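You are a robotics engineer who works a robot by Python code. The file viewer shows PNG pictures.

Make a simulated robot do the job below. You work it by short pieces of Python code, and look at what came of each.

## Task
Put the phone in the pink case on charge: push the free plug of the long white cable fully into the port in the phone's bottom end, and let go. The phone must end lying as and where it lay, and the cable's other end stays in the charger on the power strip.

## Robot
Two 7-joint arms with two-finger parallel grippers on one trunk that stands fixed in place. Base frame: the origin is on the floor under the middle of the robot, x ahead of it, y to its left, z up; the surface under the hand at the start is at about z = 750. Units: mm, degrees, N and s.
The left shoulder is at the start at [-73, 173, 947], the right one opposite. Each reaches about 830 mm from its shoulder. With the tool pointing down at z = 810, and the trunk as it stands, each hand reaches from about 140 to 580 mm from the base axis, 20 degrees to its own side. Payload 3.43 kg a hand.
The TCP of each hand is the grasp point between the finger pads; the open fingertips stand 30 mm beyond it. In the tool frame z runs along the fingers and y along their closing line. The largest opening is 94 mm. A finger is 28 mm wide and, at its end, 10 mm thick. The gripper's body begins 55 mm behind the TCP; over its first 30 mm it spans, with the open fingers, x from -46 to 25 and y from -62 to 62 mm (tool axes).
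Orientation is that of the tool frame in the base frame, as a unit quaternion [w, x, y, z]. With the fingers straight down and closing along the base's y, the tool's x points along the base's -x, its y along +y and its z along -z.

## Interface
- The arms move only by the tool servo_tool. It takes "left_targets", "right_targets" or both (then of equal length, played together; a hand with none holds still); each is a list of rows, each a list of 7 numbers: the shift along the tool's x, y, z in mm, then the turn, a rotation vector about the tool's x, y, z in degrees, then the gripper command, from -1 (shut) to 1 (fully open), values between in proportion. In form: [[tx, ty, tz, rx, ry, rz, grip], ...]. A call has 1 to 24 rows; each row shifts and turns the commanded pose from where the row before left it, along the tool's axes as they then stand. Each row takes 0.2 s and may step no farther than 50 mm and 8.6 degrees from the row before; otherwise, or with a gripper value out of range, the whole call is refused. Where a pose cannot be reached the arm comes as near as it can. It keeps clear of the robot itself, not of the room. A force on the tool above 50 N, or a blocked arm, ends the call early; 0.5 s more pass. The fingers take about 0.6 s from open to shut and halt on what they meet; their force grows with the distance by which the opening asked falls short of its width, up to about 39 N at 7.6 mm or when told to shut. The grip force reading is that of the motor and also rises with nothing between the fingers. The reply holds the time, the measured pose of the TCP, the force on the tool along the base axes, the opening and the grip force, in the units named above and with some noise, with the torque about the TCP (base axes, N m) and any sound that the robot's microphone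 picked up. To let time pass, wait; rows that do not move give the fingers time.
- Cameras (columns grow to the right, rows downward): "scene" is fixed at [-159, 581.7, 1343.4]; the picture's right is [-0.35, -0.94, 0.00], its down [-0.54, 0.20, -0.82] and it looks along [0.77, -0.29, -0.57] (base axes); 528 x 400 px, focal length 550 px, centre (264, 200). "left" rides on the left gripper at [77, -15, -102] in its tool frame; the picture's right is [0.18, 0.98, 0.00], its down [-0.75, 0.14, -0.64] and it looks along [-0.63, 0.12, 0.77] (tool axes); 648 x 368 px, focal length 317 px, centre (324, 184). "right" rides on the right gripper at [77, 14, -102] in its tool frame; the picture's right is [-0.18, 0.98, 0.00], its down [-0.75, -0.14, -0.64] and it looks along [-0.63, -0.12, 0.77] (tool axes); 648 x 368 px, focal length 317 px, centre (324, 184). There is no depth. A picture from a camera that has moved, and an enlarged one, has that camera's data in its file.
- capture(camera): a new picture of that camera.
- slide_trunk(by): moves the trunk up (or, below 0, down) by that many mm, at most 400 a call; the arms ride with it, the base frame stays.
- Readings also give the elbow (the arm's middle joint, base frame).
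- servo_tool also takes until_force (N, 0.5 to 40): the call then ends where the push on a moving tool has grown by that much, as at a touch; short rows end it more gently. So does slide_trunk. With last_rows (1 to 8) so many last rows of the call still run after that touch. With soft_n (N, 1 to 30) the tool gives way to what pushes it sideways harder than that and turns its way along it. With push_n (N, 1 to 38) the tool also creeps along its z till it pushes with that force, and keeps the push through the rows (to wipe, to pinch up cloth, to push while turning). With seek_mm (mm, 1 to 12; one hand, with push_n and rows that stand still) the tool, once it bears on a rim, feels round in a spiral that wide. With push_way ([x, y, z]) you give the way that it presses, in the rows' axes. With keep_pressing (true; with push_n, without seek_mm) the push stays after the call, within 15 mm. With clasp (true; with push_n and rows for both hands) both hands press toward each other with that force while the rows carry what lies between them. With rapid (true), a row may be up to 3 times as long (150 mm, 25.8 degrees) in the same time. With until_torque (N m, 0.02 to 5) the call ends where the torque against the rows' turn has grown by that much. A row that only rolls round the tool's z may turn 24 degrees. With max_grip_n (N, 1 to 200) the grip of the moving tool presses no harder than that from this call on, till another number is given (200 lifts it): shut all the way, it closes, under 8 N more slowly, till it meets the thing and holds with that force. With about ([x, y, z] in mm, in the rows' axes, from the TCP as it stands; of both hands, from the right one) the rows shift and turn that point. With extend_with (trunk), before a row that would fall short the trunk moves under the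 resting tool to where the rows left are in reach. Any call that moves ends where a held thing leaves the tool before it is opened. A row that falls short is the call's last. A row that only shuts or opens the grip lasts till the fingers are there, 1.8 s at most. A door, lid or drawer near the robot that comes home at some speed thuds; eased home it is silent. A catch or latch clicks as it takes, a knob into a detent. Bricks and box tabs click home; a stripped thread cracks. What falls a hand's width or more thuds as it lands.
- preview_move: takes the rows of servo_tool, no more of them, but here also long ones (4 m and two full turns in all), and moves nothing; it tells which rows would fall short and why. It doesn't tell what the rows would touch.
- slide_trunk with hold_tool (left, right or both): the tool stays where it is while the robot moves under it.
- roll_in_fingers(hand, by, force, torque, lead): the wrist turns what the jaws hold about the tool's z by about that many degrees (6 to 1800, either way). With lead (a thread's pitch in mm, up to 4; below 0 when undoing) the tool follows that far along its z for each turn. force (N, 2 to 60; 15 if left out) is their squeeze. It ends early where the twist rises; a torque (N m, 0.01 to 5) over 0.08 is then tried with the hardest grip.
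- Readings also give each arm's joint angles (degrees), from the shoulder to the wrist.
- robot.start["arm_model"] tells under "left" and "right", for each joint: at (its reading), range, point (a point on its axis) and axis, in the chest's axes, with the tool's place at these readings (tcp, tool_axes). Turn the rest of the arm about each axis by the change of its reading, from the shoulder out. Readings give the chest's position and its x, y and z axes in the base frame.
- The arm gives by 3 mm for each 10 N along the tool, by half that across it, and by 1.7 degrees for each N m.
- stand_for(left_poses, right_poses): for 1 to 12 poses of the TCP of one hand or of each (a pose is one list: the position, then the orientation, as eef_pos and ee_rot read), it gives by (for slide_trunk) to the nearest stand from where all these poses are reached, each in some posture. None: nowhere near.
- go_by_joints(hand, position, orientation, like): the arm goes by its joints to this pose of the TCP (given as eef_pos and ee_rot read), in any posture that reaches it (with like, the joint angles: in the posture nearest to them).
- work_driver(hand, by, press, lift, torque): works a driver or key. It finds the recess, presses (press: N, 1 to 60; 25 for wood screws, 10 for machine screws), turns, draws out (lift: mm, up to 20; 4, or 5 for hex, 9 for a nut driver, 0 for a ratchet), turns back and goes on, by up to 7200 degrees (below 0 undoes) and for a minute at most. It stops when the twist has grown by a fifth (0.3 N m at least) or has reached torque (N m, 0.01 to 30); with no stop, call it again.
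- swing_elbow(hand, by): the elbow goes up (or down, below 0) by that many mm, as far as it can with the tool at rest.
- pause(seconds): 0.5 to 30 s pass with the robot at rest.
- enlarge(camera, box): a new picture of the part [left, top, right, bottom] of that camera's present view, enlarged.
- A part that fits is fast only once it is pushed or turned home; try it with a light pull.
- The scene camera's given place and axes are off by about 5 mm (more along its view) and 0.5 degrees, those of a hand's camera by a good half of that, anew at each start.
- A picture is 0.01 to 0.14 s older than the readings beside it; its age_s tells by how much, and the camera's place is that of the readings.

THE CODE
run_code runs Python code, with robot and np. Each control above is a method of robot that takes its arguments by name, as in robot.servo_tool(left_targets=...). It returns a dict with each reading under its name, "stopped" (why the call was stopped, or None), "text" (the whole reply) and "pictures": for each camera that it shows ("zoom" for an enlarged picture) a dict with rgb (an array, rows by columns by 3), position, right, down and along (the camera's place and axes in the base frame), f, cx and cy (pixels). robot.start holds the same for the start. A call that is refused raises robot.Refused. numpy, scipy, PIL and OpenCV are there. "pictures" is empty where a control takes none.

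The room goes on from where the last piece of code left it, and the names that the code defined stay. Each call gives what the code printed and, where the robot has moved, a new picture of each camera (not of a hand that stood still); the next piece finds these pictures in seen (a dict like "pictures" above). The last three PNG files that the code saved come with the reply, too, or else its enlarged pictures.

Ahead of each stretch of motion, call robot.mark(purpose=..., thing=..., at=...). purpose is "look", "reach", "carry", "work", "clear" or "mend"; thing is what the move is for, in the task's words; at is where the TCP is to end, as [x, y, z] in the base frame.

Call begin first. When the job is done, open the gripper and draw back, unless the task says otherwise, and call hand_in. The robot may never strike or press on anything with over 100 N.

Request:
begin()

```text
The code runs in /workdir/runs/start0.
time_s: 0.0
left_eef_pos: [288.5, 439.6, 979.1]
left_ee_rot: [0.0, 0.0, 1.0, 0.0]
left_contact_force: [0.0, 0.0, 0.1]
left_moment: [-0.01, 0.0, -0.01]
left_width: 94.0
left_grip_force: 0.1
left_joint angles: [21.4, 3.3, -3.9, 83.9, -13.6, 75.2, -25.5]
left_elbow: [27.2, 306.7, 1228.4]
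right_eef_pos: [359.6, 59.7, 1015.2]
right_ee_rot: [0.0, -0.001, 1.0, 0.001]
right_contact_force: [0.3, 0.3, 0.6]
right_moment: [0.02, -0.01, 0.03]
right_width: 94.0
right_grip_force: 0.0
right_joint angles: [-33.2, 34.0, 15.2, 64.6, -29.5, 90.3, 46.7]
right_elbow: [138.9, -142.9, 1190.5]
trunk travel left (down, up): [-225.0, 110.0]
chest position: [-102.5, 0.0, 952.4]
chest axes: [[0.9847, 0.0004, -0.1744], [-0.0004, 1.0, 0.0], [0.1744, 0.0001, 0.9847]]
at 0 s; pictures: scene, right, left
```

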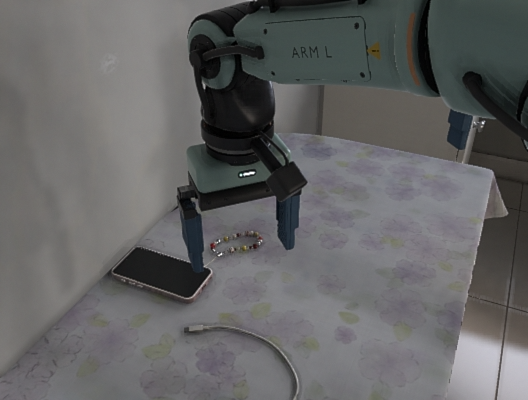

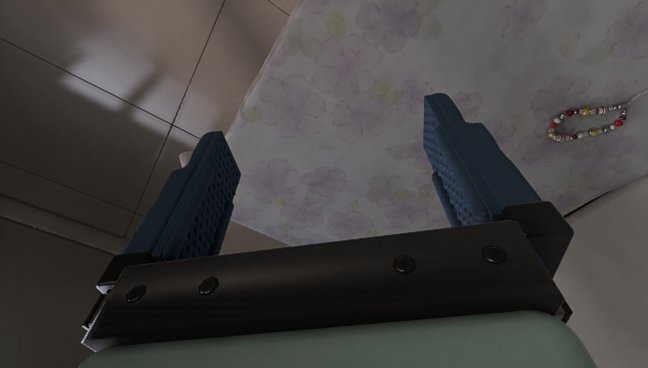

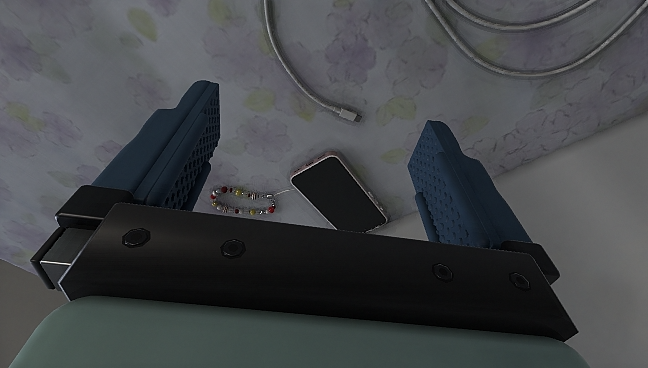

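```python
print(robot.start.keys())
for k,v in robot.start['pictures'].items():
    print(k, {a:(b if a!='rgb' else b.shape) for a,b in v.items()})
print(robot.start['arm_model'])
z1=robot.enlarge(camera='scene', box=[100,230,240,336])
z2=robot.enlarge(camera='left', box=[270,90,430,240])
z3=robot.enlarge(camera='scene', box=[170,300,250,360])
print(z1['text'])
```

```text
dict_keys(['stopped', 'text', 'time_s', 'left_eef_pos', 'left_ee_rot', 'left_contact_force', 'left_moment', 'left_width', 'left_grip_force', 'left_joint angles', 'left_elbow', 'right_eef_pos', 'right_ee_rot', 'right_contact_force', 'right_moment', 'right_width', 'right_grip_force', 'right_joint angles', 'right_elbow', 'trunk travel left (down, up)', 'chest position', 'chest axes', 'pictures', 'arm_model'])
scene {'position': array([-159. ,  581.7, 1343.4]), 'right': array([-0.3517, -0.9361,  0.    ]), 'down': array([-0.5354,  0.2011, -0.8203]), 'along': array([ 0.7679, -0.2885, -0.5719]), 'f': 549.5, 'cx': 264.0, 'cy': 200.0, 'age_s': 0.06, 'rgb': (400, 528, 3)}
right {'position': array([ 281.4,   73. , 1117.7]), 'right': array([ 1.847e-01,  9.828e-01, -9.000e-04]), 'down': array([ 0.7536, -0.1411,  0.642 ]), 'along': array([ 0.6309, -0.1193, -0.7667]), 'f': 317.2, 'cx': 324.0, 'cy': 184.0, 'age_s': 0.04, 'rgb': (368, 648, 3)}
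left {'position': array([ 212.9,  425.4, 1080.6]), 'right': array([-0.1859,  0.9826, -0.0011]), 'down': array([0.7525, 0.1431, 0.6429]), 'along': array([ 0.6319,  0.1186, -0.766 ]), 'f': 317.2, 'cx': 324.0, 'cy': 184.0, 'age_s': 0.043, 'rgb': (368, 648, 3)}
{'left': {'at': [21.38, 3.26, -3.88, 83.87, -13.61, 75.22, -25.55], 'range': [[-129.0, 129.0], [-84.0, 118.0], [-147.0, 147.0], [2.0, 147.0], [-164.0, 164.0], [-115.0, 115.0], [-172.0, 172.0]], 'point': [[30.0, 119.2, -148.5], [30.0, 173.4, 0.0], [35.1, 208.4, 90.0], [79.1, 303.6, 293.0], [163.6, 354.7, 317.2], [346.4, 439.1, 297.2], [358.6, 439.1, 228.3]], 'axis': [[0.0, 0.3429, 0.9394], [-0.3646, 0.8747, -0.3193], [-0.0529, -0.3618, -0.9308], [-0.4266, 0.8509, -0.3065], [-0.9034, -0.4173, 0.0988], [-0.425, 0.9021, -0.0752], [-0.1746, -0.0002, 0.9846]], 'slides': [False, False, False, False, False, False, False], 'tcp': [382.2, 439.2, 95.3], 'tool_axes': [[-0.9846, -0.0004, -0.1746], [-0.0004, 1.0, 0.0001], [0.1746, 0.0002, -0.9846]]}, 'right': {'at': [-33.25, 33.99, 15.25, 64.61, -29.48, 90.32, 46.67], 'range': [[-129.0, 129.0], [-84.0, 118.0], [-147.0, 147.0], [2.0, 147.0], [-164.0, 164.0], [-115.0, 115.0], [-172.0, 172.0]], 'point': [[30.0, -119.2, -148.5], [30.0, -173.4, 0.0], [75.2, -173.1, 85.5], [199.4, -143.8, 275.0], [270.6, -86.6, 319.6], [407.2, 60.6, 344.9], [419.4, 60.6, 276.0]], 'axis': [[0.0, 0.3429, -0.9394], [-0.5482, 0.7856, 0.2868], [0.4676, 0.0036, 0.884], [-0.7113, 0.5953, 0.3738], [0.6746, 0.7275, 0.1253], [-0.7163, 0.6861, -0.1268], [0.1745, 0.0001, -0.9847]], 'slides': [False, False, False, False, False, False, False], 'tcp': [442.9, 60.6, 143.1], 'tool_axes': [[-0.9847, -0.0001, -0.1745], [-0.0001, 1.0, 0.0001], [0.1745, 0.0001, -0.9847]]}}
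3.77 times; it has an f, cx and cy of its own
at 0 s; pictures: 002_zoom.png, 003_zoom.png, 004_zoom.png
```

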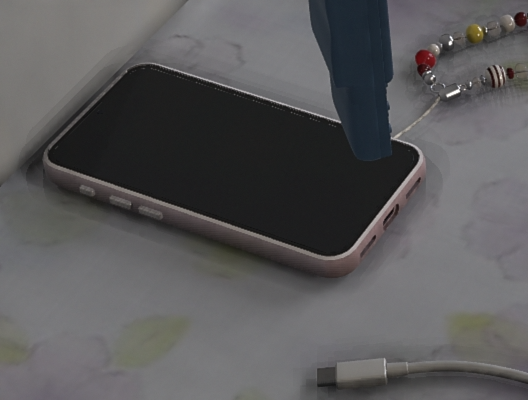

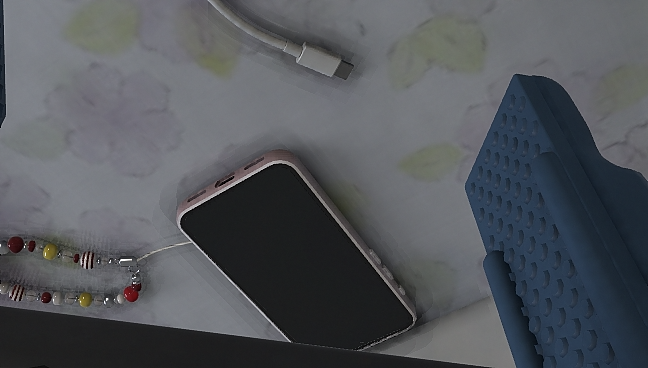

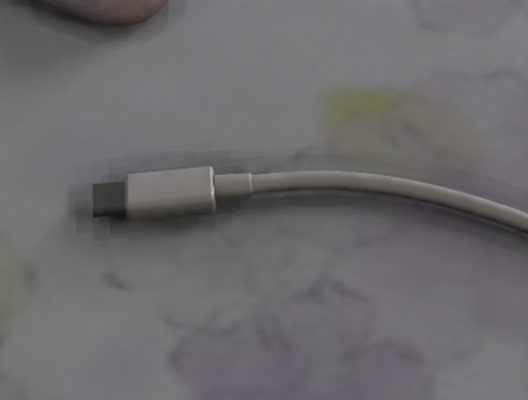

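```python
from PIL import Image
import cv2
from scipy.spatial.transform import Rotation as Rot
def ray(p,u,v):
    d=p['along']+p['right']*(u-p['cx'])/p['f']+p['down']*(v-p['cy'])/p['f']
    return np.array(p['position'],float), d/np.linalg.norm(d)
def onz(p,u,v,z):
    o,d=ray(p,u,v); return o+d*(z-o[2])/d[2]
def proj(p,X):
    r=np.array(X,float)-p['position']; z=r@p['along']
    return np.array([p['cx']+p['f']*(r@p['right'])/z, p['cy']+p['f']*(r@p['down'])/z])
def tri(*obs):
    A=np.zeros((3,3));b=np.zeros(3);R=[]
    for p,u,v in obs:
        o,d=ray(p,u,v);M=np.eye(3)-np.outer(d,d);A+=M;b+=M@o;R.append((o,M))
    X=np.linalg.solve(A,b)
    return X,[round(float(np.linalg.norm(M@(X-o))),1) for o,M in R]
def save(p,name,gain=1.6,scale=1):
    a=np.clip(p['rgb'].astype(float)*gain,0,255).astype(np.uint8)
    im=Image.fromarray(a)
    if scale!=1: im=im.resize((int(im.width*scale),int(im.height*scale)),Image.LANCZOS)
    im.save(name)
def zoom(cam,box):
    return robot.enlarge(camera=cam,box=box)['pictures']['zoom']
S_ph=z1['pictures']['zoom']; L_0=z2['pictures']['zoom']; S_pl=z3['pictures']['zoom']
S_port=zoom('scene',[150,252,238,318])
L_port=zoom('left',[275,140,383,201])
L_plug=zoom('left',[290,80,398,141])
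save(S_port,'a.png',1.8,2);save(L_port,'b.png',2,2);save(L_plug,'c.png',2,2)
for p in (S_port,L_port,L_plug): print({a:(b if a!='rgb' else b.shape) for a,b in p.items()})
```

```text
{'position': array([-159. ,  581.7, 1343.4]), 'right': array([-0.3517, -0.9361,  0.    ]), 'down': array([-0.5354,  0.2011, -0.8203]), 'along': array([ 0.7679, -0.2885, -0.5719]), 'f': 3297.0, 'cx': 684.0, 'cy': -310.0, 'age_s': 0.06, 'rgb': (400, 528, 3)}
{'position': array([ 212.9,  425.4, 1080.6]), 'right': array([-0.1859,  0.9826, -0.0011]), 'down': array([0.7525, 0.1431, 0.6429]), 'along': array([ 0.6319,  0.1186, -0.766 ]), 'f': 1903.0, 'cx': 294.0, 'cy': 265.0, 'age_s': 0.043, 'rgb': (368, 648, 3)}
{'position': array([ 212.9,  425.4, 1080.6]), 'right': array([-0.1859,  0.9826, -0.0011]), 'down': array([0.7525, 0.1431, 0.6429]), 'along': array([ 0.6319,  0.1186, -0.766 ]), 'f': 1903.0, 'cx': 204.0, 'cy': 625.0, 'age_s': 0.043, 'rgb': (368, 648, 3)}
at 0 s; pictures: a.png, b.png, c.png
```

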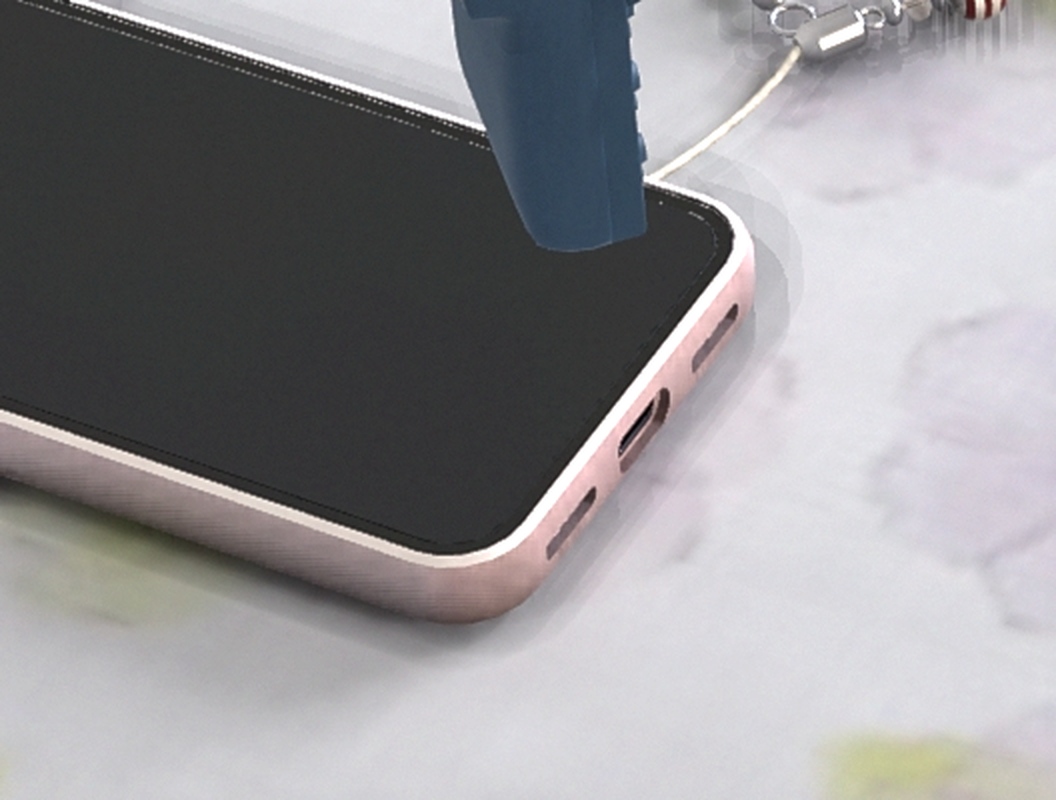

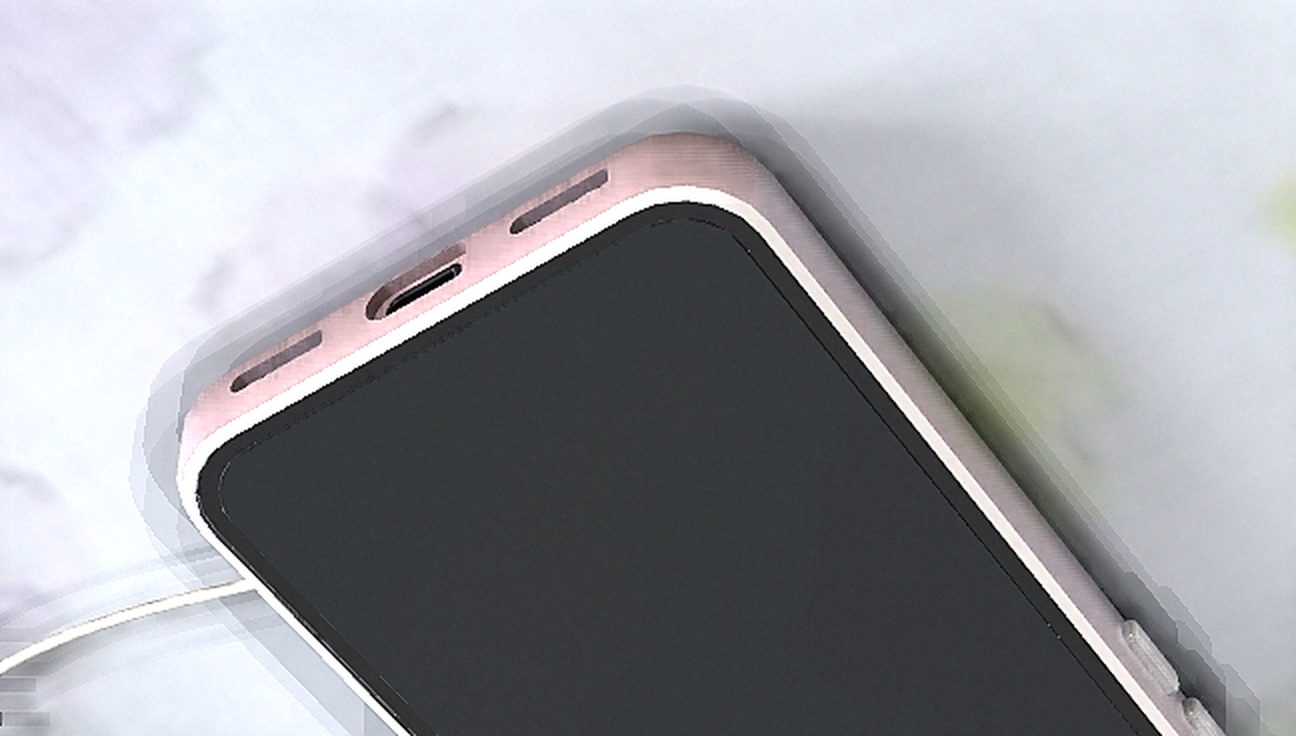

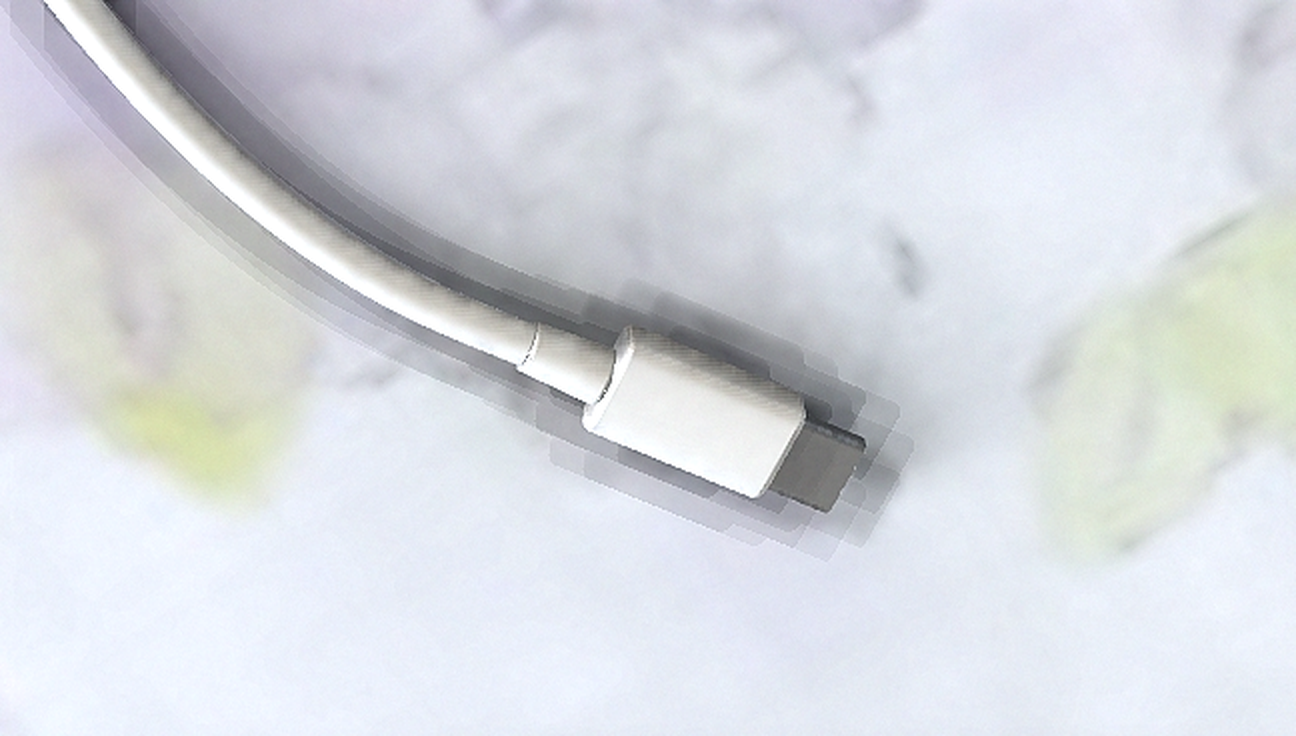

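```python
print('port',tri((S_port,322,215),(L_port,208,141.5)))
print('sp1',tri((S_port,285.5,261.5),(L_port,279.5,100.5)))
print('sp2',tri((S_port,357.5,169),(L_port,138.5,180.5)))
print('tip',tri((S_pl,93,197),(L_plug,423,239)))
print('bodyfront',tri((S_pl,126,190),(L_plug,391,229)))
print('bodyback',tri((S_pl,212,184),(L_plug,306,193)))
print('relief',tri((S_pl,251,183),(L_plug,264,174)))
L0=robot.start['pictures']['left'];S0=robot.start['pictures']['scene'];R0=robot.start['pictures']['right']
for n,(u,v) in dict(a=(50,160),b=(140,65),c=(340,258),d=(422,150)).items(): print(n,onz(S_ph,u,v,762))
for uv in [(0,372),(60,320),(110,272),(180,207),(290,133),(490,170),(445,399)]: print('table edge',uv,onz(S0,*uv,750))
for uv in [(190,329),(230,329),(270,345),(292,375),(297,399)]: print('cable',uv,onz(S0,*uv,752))
for uv in [(352,116),(320,104),(285,65),(268,20),(266,0),(428,0),(470,55),(520,73),(580,62),(640,10)]: print('cableL',uv,onz(L0,*uv,752))
for uv in [(420,205),(520,160),(647,110),(370,232)]: print('edgeL',uv,onz(L0,*uv,750))
save(L0,'a.png',1.8,2);save(S0,'b.png',1.5,2)
```

```text
port (array([457.50585076, 451.43388143, 744.56476605]), [1.5, 1.5])
sp1 (array([443.37194861, 464.7609066 , 745.49795532]), [1.4, 1.4])
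sp2 (array([471.23046054, 437.99607005, 744.2339996 ]), [1.5, 1.5])
tip (array([383.06808648, 500.32663283, 745.76174666]), [1.0, 1.0])
bodyfront (array([381.57876065, 493.37388612, 746.79537346]), [1.0, 1.0])
bodyback (array([377.64400655, 475.48869042, 745.76744767]), [1.1, 1.1])
relief (array([376.27454767, 467.07508949, 744.03487931]), [0.9, 0.9])
a [519.78183898 577.23814975 762.        ]
b [567.90701332 531.83808258 762.        ]
c [422.85829736 479.21085003 762.        ]
d [471.68207753 431.86032882 762.        ]
table edge (0, 372) [391.87803448 742.23620126 750.        ]
table edge (60, 320) [458.50552857 663.03380013 750.        ]
table edge (110, 272) [536.53195429 581.87142955 750.        ]
table edge (180, 207) [671.30464131 436.14942398 750.        ]
table edge (290, 133) [867.81420388 132.37320608 750.        ]
table edge (490, 170) [ 575.53104389 -188.85399262  750.        ]
table edge (445, 399) [153.86708552 223.86214863 750.        ]
cable (190, 329) [374.45704658 492.55950177 752.        ]
cable (230, 329) [354.65162913 439.84454222 752.        ]
cable (270, 345) [308.18939325 397.4171178  752.        ]
cable (292, 375) [252.33228581 388.5128509  752.        ]
cable (297, 399) [217.2804426  396.65862992 752.        ]
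cableL (352, 116) [378.00439172 488.8935398  752.        ]
cableL (320, 104) [370.25848031 450.22504742 752.        ]
cableL (285, 65) [334.42999182 407.16104968 752.        ]
cableL (268, 20) [295.3818363  386.84322224 752.        ]
cableL (266, 0) [279.09295184 383.82405114 752.        ]
cableL (428, 0) [251.67649345 528.58548763 752.        ]
cableL (470, 55) [289.71623697 589.2814473  752.        ]
cableL (520, 73) [296.96862414 649.29676837 752.        ]
cableL (580, 62) [275.2543921  702.94315902 752.        ]
cableL (640, 10) [222.85389873 724.42746728 752.        ]
edgeL (420, 205) [498.59275563 619.73755905 750.        ]
edgeL (520, 160) [399.46114432 715.29149608 750.        ]
edgeL (647, 110) [309.16664568 816.80617264 750.        ]
edgeL (370, 232) [568.18309719 565.15318732 750.        ]
at 0 s; pictures: a.png, b.png
```

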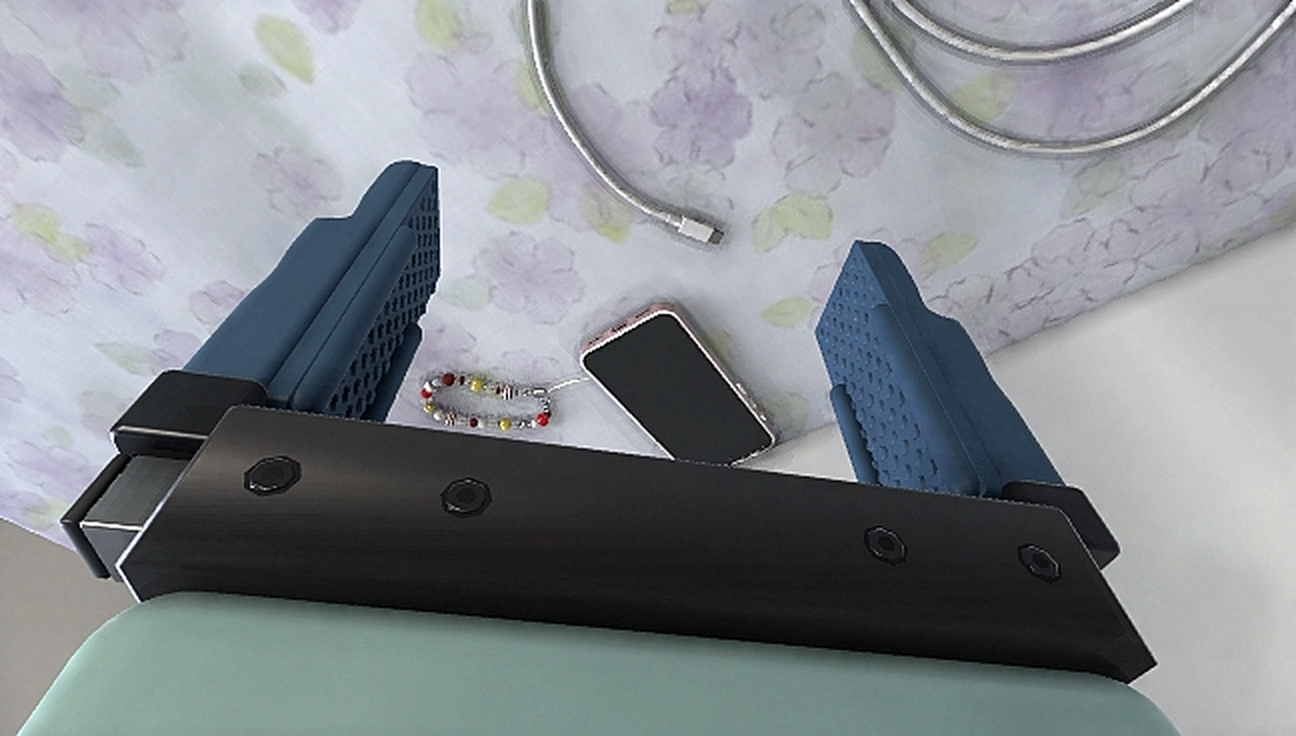

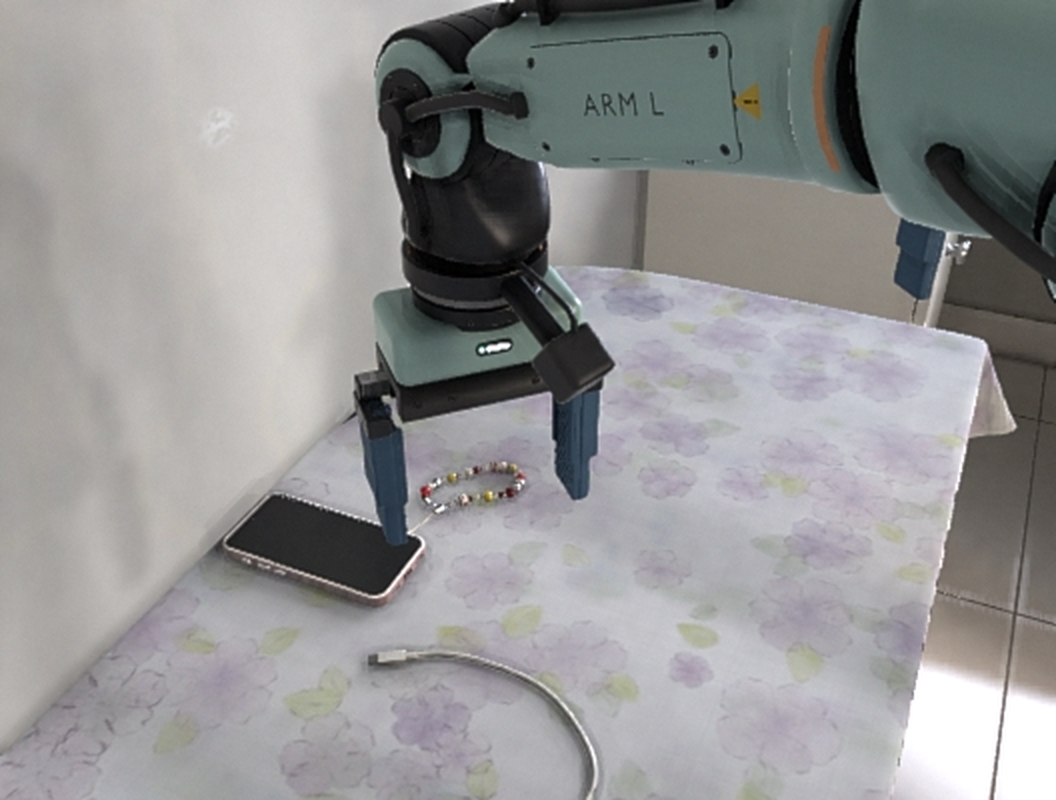

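```python
S_top=zoom('scene',[85,225,173,291])
L_top=zoom('left',[325,185,433,246])
save(S_top,'a.png',1.8,2);save(L_top,'b.png',2,2)
R_w=zoom('right',[540,60,648,230]); save(R_w,'c.png',2,2)
```

```text
at 0 s; pictures: a.png, b.png, c.png
```

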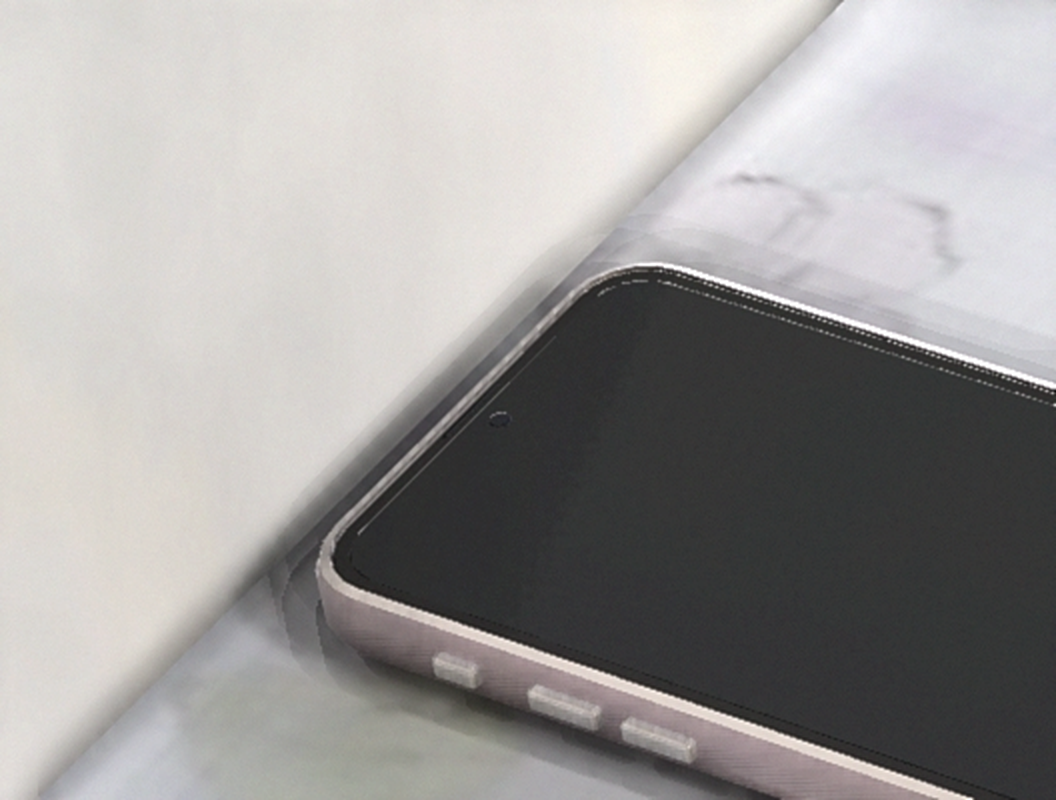

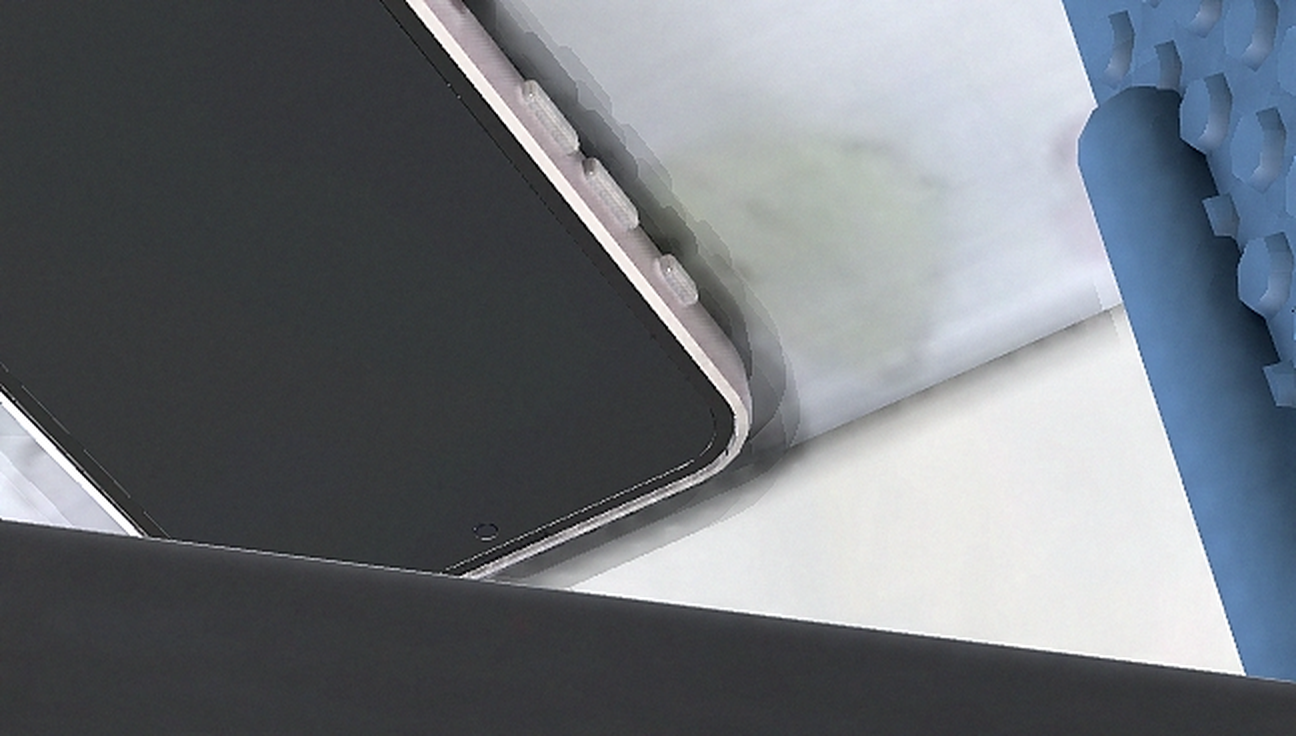

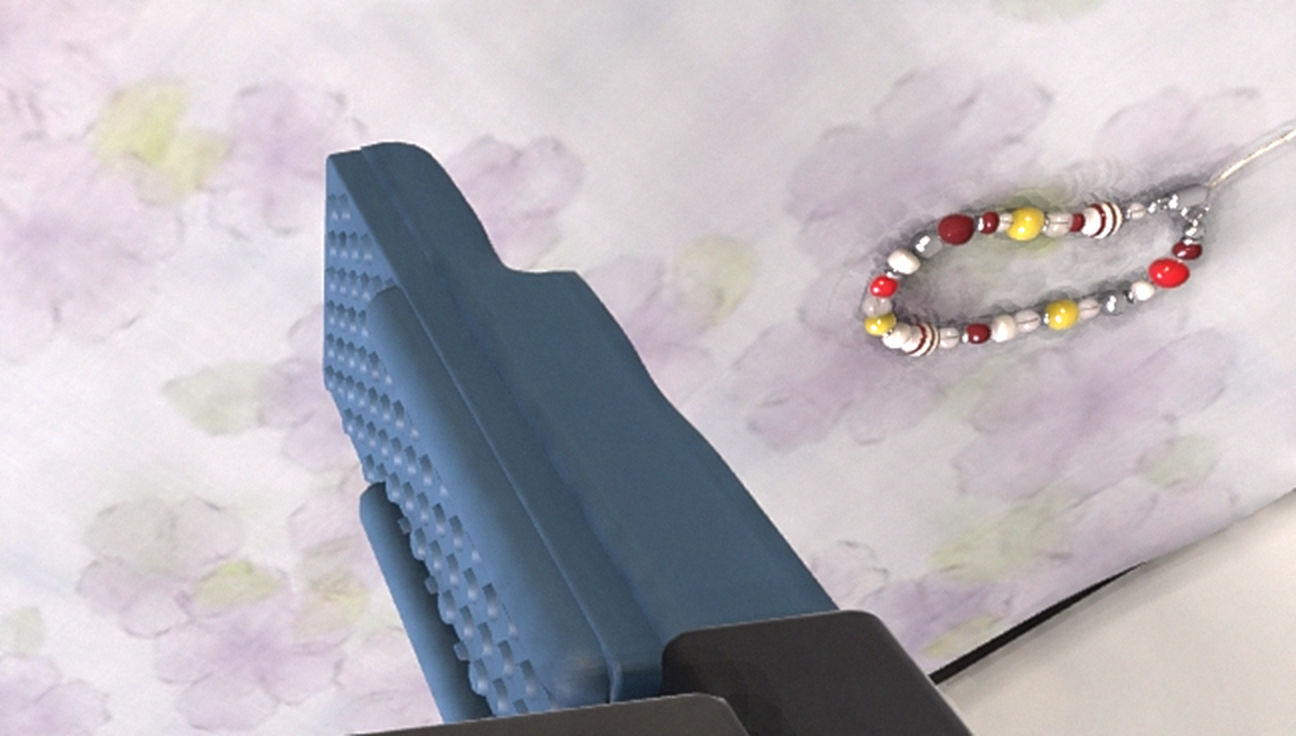

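```python
print('selfie',tri((S_top,250,210),(L_top,243,265.5)))
print('button',tri((S_top,228,334),(L_top,340,139)))
for z0 in (740,745,750):
    w1=onz(L_top,420,213,z0);w2=onz(L_top,550,156,z0)
    s1=onz(S_top,25,396,z0);s2=onz(S_top,420,3,z0)
    p1=onz(L_top,240,290,z0+12);p2=onz(L_top,350,243,z0+12)
    b1=onz(L_port,130,205.5,z0+12);b2=onz(L_port,305,105,z0+12)
    l1=onz(L_port,392,112,z0+12);l2=onz(L_port,585,358,z0+12)
    d=(w2-w1);d/=np.linalg.norm(d);n=np.array([d[1],-d[0],0])
    ang=lambda a:np.degrees(np.arctan2(a[1],a[0]))
    print(z0,'wall ang',ang(d)-90,ang(s1-s2)-90,'top',ang(p2-p1)-90,'bottom',ang(b2-b1)-90,'side',ang(l2-l1),'gap',(w1-p1)@n,(w1-p2)@n,'len',(p1-b1)@n)
    q1=onz(S_top,175,254,z0+12);q2=onz(S_top,290,142,z0+12)
    print('  scene gap',(s1-q1)@n,(s1-q2)@n)
def Rdown(head,pitch=0):
    # head: direction (deg) of tool -x in base; pitch>0 leans fingers forward
    R=Rot.from_euler('z',head,degrees=True)*Rot.from_euler('y',-pitch,degrees=True)*Rot.from_quat([0,1,0,0])
    return R
def q_of(R):
    x,y,z,w=R.as_quat();return [w,x,y,z]
def R_of(q): return Rot.from_quat([q[1],q[2],q[3],q[0]])
print(Rdown(0).as_matrix().round(2),Rdown(0,20).as_matrix().round(2))
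print(robot.stand_for(left_poses=[[378,476,772]+q_of(Rdown(78)),[440,433,775]+q_of(Rdown(46))]))
```

```text
selfie (array([553.59792185, 553.01233862, 755.81000088]), [2.3, 2.3])
button (array([511.8565309 , 566.00792772, 750.5805537 ]), [1.8, 1.8])
740 wall ang 45.63692172558288 45.18901991077263 top 44.879402870498325 bottom 45.817631276982866 side 44.72680035573509 gap 13.24127172223299 12.820296747374126 len 152.84504952482214
  scene gap 12.14257976387446 13.236791815524143
745 wall ang 45.63692172558288 45.18901991077263 top 44.87940287049827 bottom 45.817631276982866 side 44.72680035573508 gap 13.231392809813103 12.816823418868658 len 150.51934883211328
  scene gap 12.12366405150601 13.208625071268283
750 wall ang 45.636921725582624 45.1890199107726 top 44.879402870498296 bottom 45.81763127698284 side 44.726800355735016 gap 13.221513897392835 12.813350090363038 len 148.1936481394045
  scene gap 12.104748339137412 13.18045832701203
[[-1.  0.  0.]
 [ 0.  1.  0.]
 [ 0.  0. -1.]] [[-0.94  0.    0.34]
 [ 0.    1.    0.  ]
 [-0.34  0.   -0.94]]
{'stopped': None, 'text': 'by: 100.0', 'by': 100.0, 'pictures': {}}
at 0 s; pictures: scene
```

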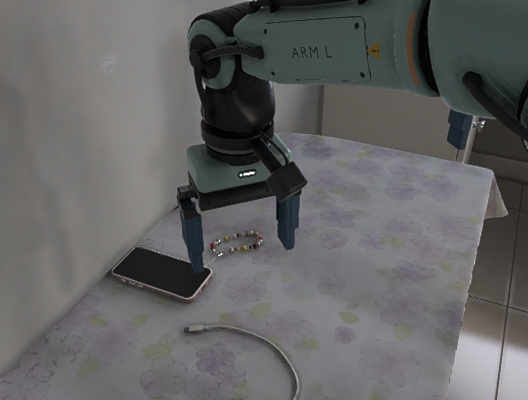

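```python
cur=robot.start
def pose(r,h='left'): return np.array(r[h+'_eef_pos'],float),R_of(r[h+'_ee_rot'])
def rel(P0,R0,P1,R1,g):
    return list(map(float,R0.inv().apply(np.array(P1)-P0)))+list(map(float,(R0.inv()*R1).as_rotvec(degrees=True)))+[g]
P0,Rr0=pose(cur)
def dirv(h): return np.array([np.cos(np.radians(h)),np.sin(np.radians(h)),0])
for pitch in (0,10,20,30):
    Rg=Rdown(78,pitch);Ri=Rdown(45.3,pitch)
    Pg=np.array([378,476,745])-Rg.apply([0,0,30]);Pi=np.array([457,451,748])-dirv(45.3)*(20-15)-Ri.apply([0,0,30])
    r=robot.preview_move(left_targets=[rel(P0,Rr0,Pg,Rg,0),rel(Pg,Rg,Pi,Ri,0)])
    print(pitch,r['text'])
    print('   stand',robot.stand_for(left_poses=[list(Pg)+q_of(Rg),list(Pi)+q_of(Ri)])['text'])
for hd,pitch in ((45,0),(45,30),(45,50),(60,45),(90,45),(45,70)):
    Rg=Rdown(hd,pitch);Pg=np.array([505,480,755])-Rg.apply([0,0,30])
    print('right',hd,pitch,robot.stand_for(right_poses=[list(Pg)+q_of(Rg)])['text'])
```

```text
0 every row is in reach
   stand by: 100.0
10 every row is in reach
   stand by: 100.0
20 every row is in reach
   stand by: 100.0
30 every row is in reach
   stand by: 0.0
right 45 0 by: None
right 45 30 by: None
right 45 50 by: None
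right 60 45 by: None
right 90 45 by: None
right 45 70 by: None
at 0 s; pictures: scene
```

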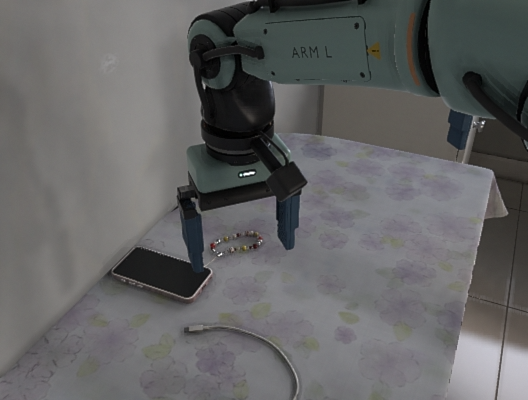

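```python
from scipy.spatial.transform import Slerp
CMD={'P':P0.copy(),'R':Rr0,'g':1.0}
def gcmd(w): return float(np.clip(w/47.0-1,-1,1))
def rows_to(P1,R1,g1=None,n=None,ease=True,vmax=35,wmax=7.5):
    Pa,Ra,ga=CMD['P'],CMD['R'],CMD['g']
    if g1 is None: g1=ga
    P1=np.array(P1,float)
    d=np.linalg.norm(P1-Pa);a=np.degrees((Ra.inv()*R1).magnitude())
    k=1.5 if ease else 1
    if n is None: n=int(max(1,np.ceil(k*d/vmax),np.ceil(k*a/wmax)))
    rv=(Ra.inv()*R1).as_rotvec()
    rows=[];Pp,Rp=Pa,Ra
    for i in range(1,n+1):
        t=i/n;s=t*t*(3-2*t) if ease else t
        P=Pa+(P1-Pa)*s;R=Ra*Rot.from_rotvec(rv*s)
        rows.append(rel(Pp,Rp,P,R,float(ga+(g1-ga)*s)));Pp,Rp=P,R
    CMD.update(P=P1,R=R1,g=g1)
    return rows
def show(r):
    P,R=pose(r);x=-R.apply([1,0,0]);z=R.apply([0,0,1])
    print('t',r['time_s'],'stopped',r['stopped'],'P',P,'head %.2f'%np.degrees(np.arctan2(x[1],x[0])),'z',z.round(4),'F',r['left_contact_force'],'M',r['left_moment'],'w',r['left_width'],'gf',r['left_grip_force'],'| cmd',CMD['P'].round(2))
Pg=np.array([377.6,474.8,822.])
robot.mark(purpose='reach',thing='free plug of the white cable',at=[377.6,474.8,772])
rows=rows_to(Pg,Rdown(77.5),gcmd(36))
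print(len(rows))
cur=robot.servo_tool(left_targets=rows);print(cur['text']);show(cur)
```

```text
16
time_s: 4.0
left_eef_pos: [378.9, 474.7, 822.4]
left_ee_rot: [-0.001, -0.626, 0.78, -0.001]
left_contact_force: [0.0, -1.0, -0.1]
left_moment: [0.01, -0.01, 0.02]
left_width: 36.0
left_grip_force: 0.1
left_joint angles: [19.2, 29.9, -14.3, 69.6, -5.1, 62.4, 46.8]
left_elbow: [139.9, 328.9, 1135.0]
right_eef_pos: [359.6, 59.8, 1015.1]
right_ee_rot: [0.0, -0.001, 1.0, 0.001]
right_contact_force: [0.7, -0.2, -0.7]
right_moment: [0.0, 0.0, -0.03]
right_width: 94.0
right_grip_force: 0.0
right_joint angles: [-33.3, 34.0, 15.2, 64.6, -29.5, 90.3, 46.7]
right_elbow: [138.9, -142.9, 1190.5]
left joints allow a turn about the tool's z of: [240.0, -160.0]
trunk travel left (down, up): [-225.0, 110.0]
chest position: [-102.5, 0.1, 952.4]
chest axes: [[0.9847, 0.0, -0.1745], [0.0, 1.0, -0.0001], [0.1745, 0.0001, 0.9847]]
t 4.0 stopped None P [378.9 474.7 822.4] head 77.50 z [-3.0e-04 -2.8e-03 -1.0e+00] F [0.0, -1.0, -0.1] M [0.01, -0.01, 0.02] w 36.0 gf 0.1 | cmd [377.6 474.8 822. ]
at 4 s; pictures: scene, left
```

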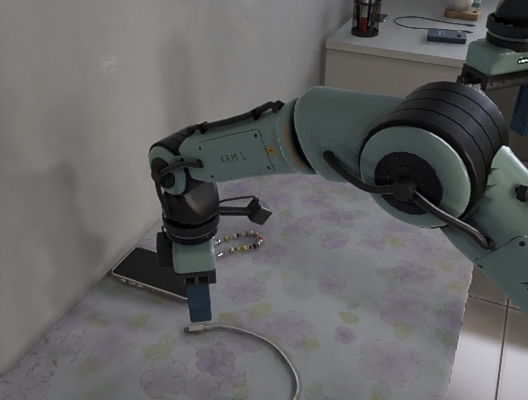

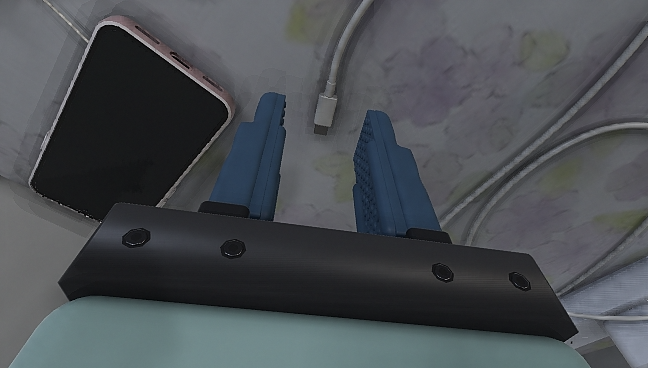

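```python
r1=cur
L1=robot.capture(camera='left')['pictures']['left']
L1_plug=zoom('left',[270,78,378,139])
L1_port=zoom('left',[125,28,233,89])
L1_f=zoom('left',[240,80,420,182])
S1_f=zoom('scene',[160,285,248,351])
save(L1_plug,'a.png',2,2);save(L1_port,'b.png',2,2);save(S1_f,'c.png',1.8,2)
print({a:(b if a!='rgb' else b.shape) for a,b in L1_plug.items()})
```

```text
{'position': array([377. , 397.8, 924.2]), 'right': array([-9.994e-01,  3.490e-02,  7.000e-04]), 'down': array([0.0272, 0.7681, 0.6396]), 'along': array([ 0.0218,  0.6393, -0.7687]), 'f': 1903.0, 'cx': 324.0, 'cy': 637.0, 'age_s': 0.043, 'rgb': (368, 648, 3)}
at 4 s; pictures: a.png, b.png, c.png
```

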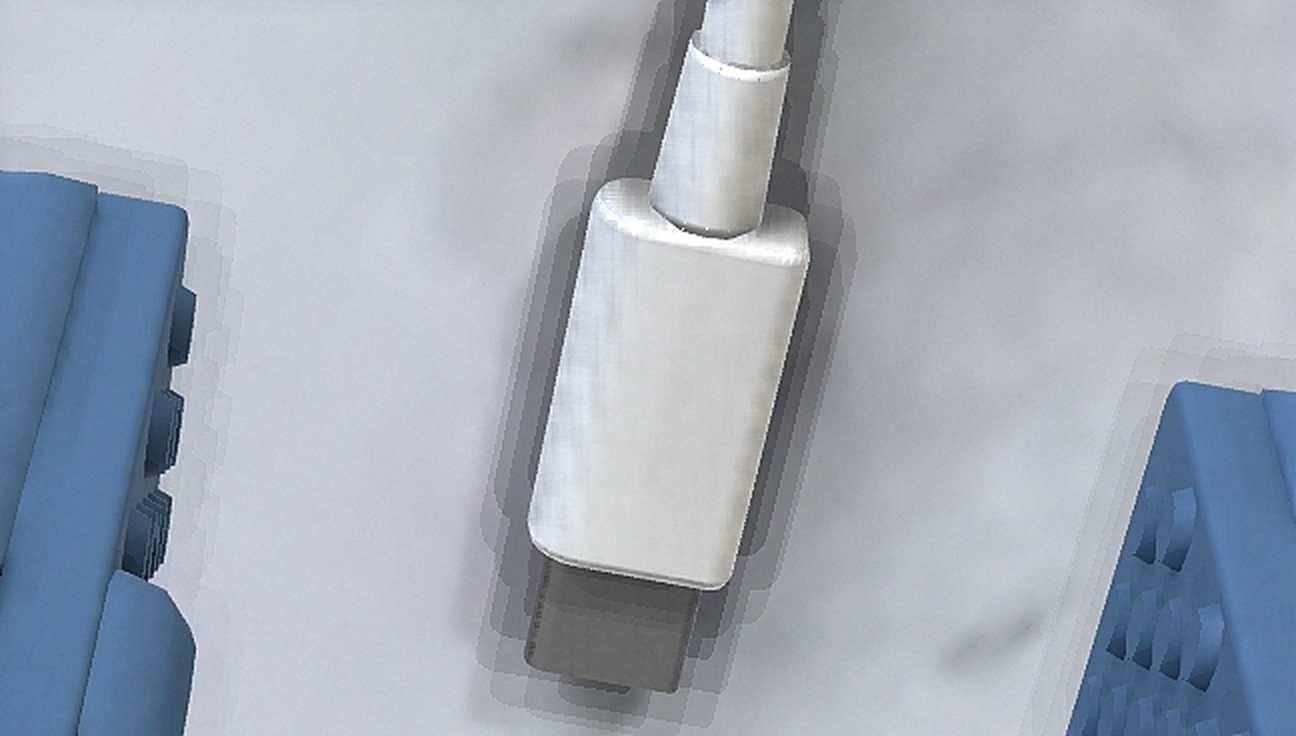

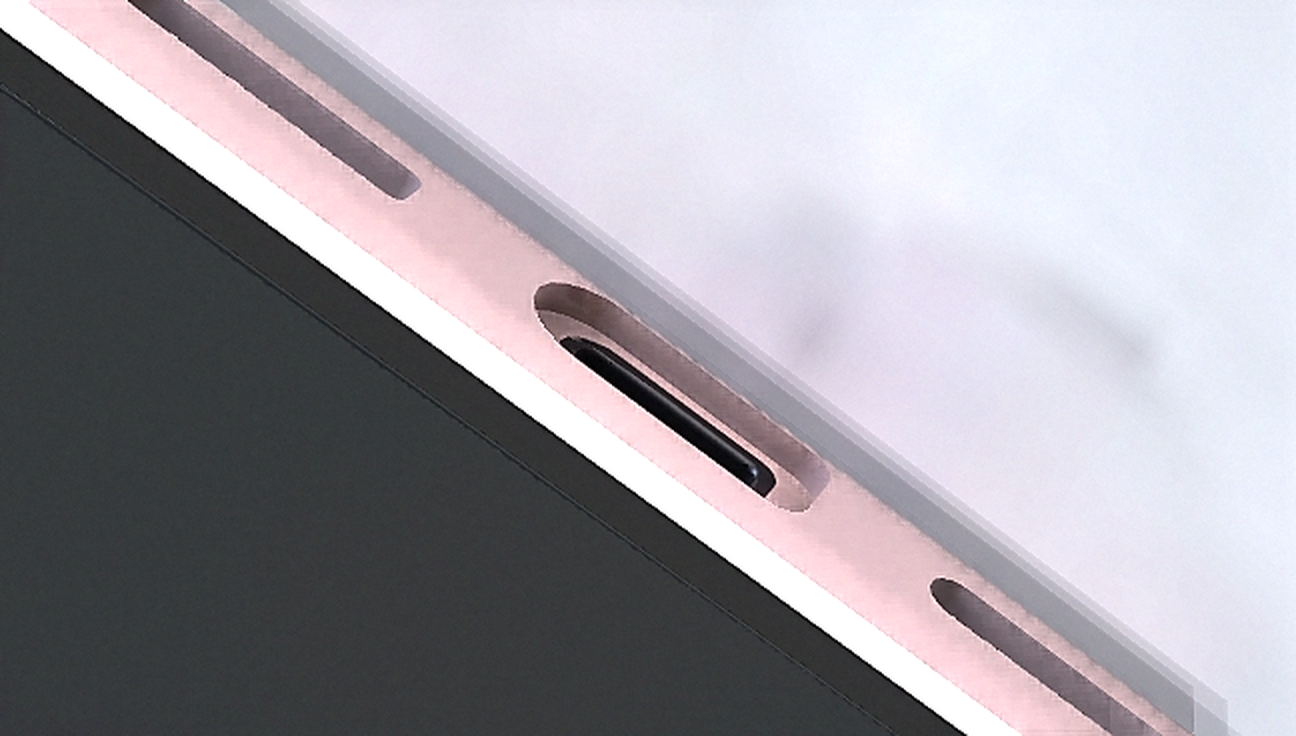

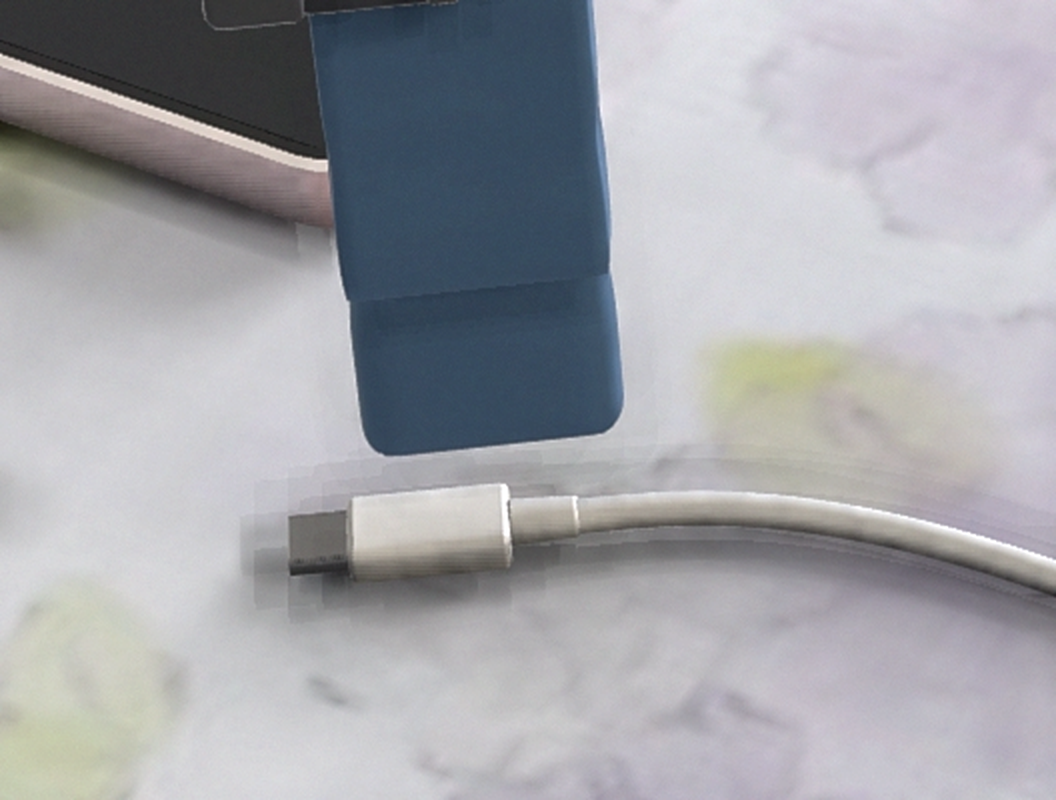

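```python
def camtool(p,r):
    P,R=pose(r);return R.inv().apply(p['position']-P).round(2),R.inv().apply(np.array([p['right'],p['down'],p['along']])).round(4)
print(camtool(L0,robot.start));print(camtool(L1,r1))
def ortho(p,z,x0=250,x1=620,y0=300,y1=700,s=2):
    xs=np.arange(x0,x1,1/s);ys=np.arange(y0,y1,1/s)
    X,Y=np.meshgrid(xs,ys);r=np.stack([X,Y,np.full_like(X,z)],-1)-p['position']
    d=r@p['along'];u=p['cx']+p['f']*(r@p['right'])/d;v=p['cy']+p['f']*(r@p['down'])/d
    return cv2.remap(p['rgb'],(u-0.5).astype(np.float32),(v-0.5).astype(np.float32),cv2.INTER_CUBIC)
O=[ortho(p,742) for p in (L0,L1,S0)]
Image.fromarray(np.clip(np.hstack(O)*1.7,0,255).astype(np.uint8)).save('a.png')
save(L1_f,'b.png',2,2)
print('port',tri((L1_port,341.5,198.5),(L_port,208,141.5)))
print('tip',tri((L1_plug,301,340),(L_plug,421,242)))
print('spot',tri((L1_plug,497,321),(L_plug,453,132)))
```

```text
(array([  75.6,  -14.2, -101.5]), array([[ 0.1859,  0.9826,  0.0011],
       [-0.7525,  0.1431, -0.6429],
       [-0.6319,  0.1186,  0.766 ]]))
(array([  75.77,  -14.82, -101.58]), array([[ 1.823e-01,  9.833e-01, -5.000e-04],
       [-7.540e-01,  1.395e-01, -6.418e-01],
       [-6.310e-01,  1.173e-01,  7.669e-01]]))
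port (array([454.07794255, 452.29408866, 752.14152445]), [0.7, 0.7])
tip (array([382.4246555 , 500.29864069, 751.30764895]), [0.8, 0.8])
spot (array([361.5414958 , 501.57497599, 746.19953435]), [1.0, 1.0])
at 4 s; pictures: b.png
```

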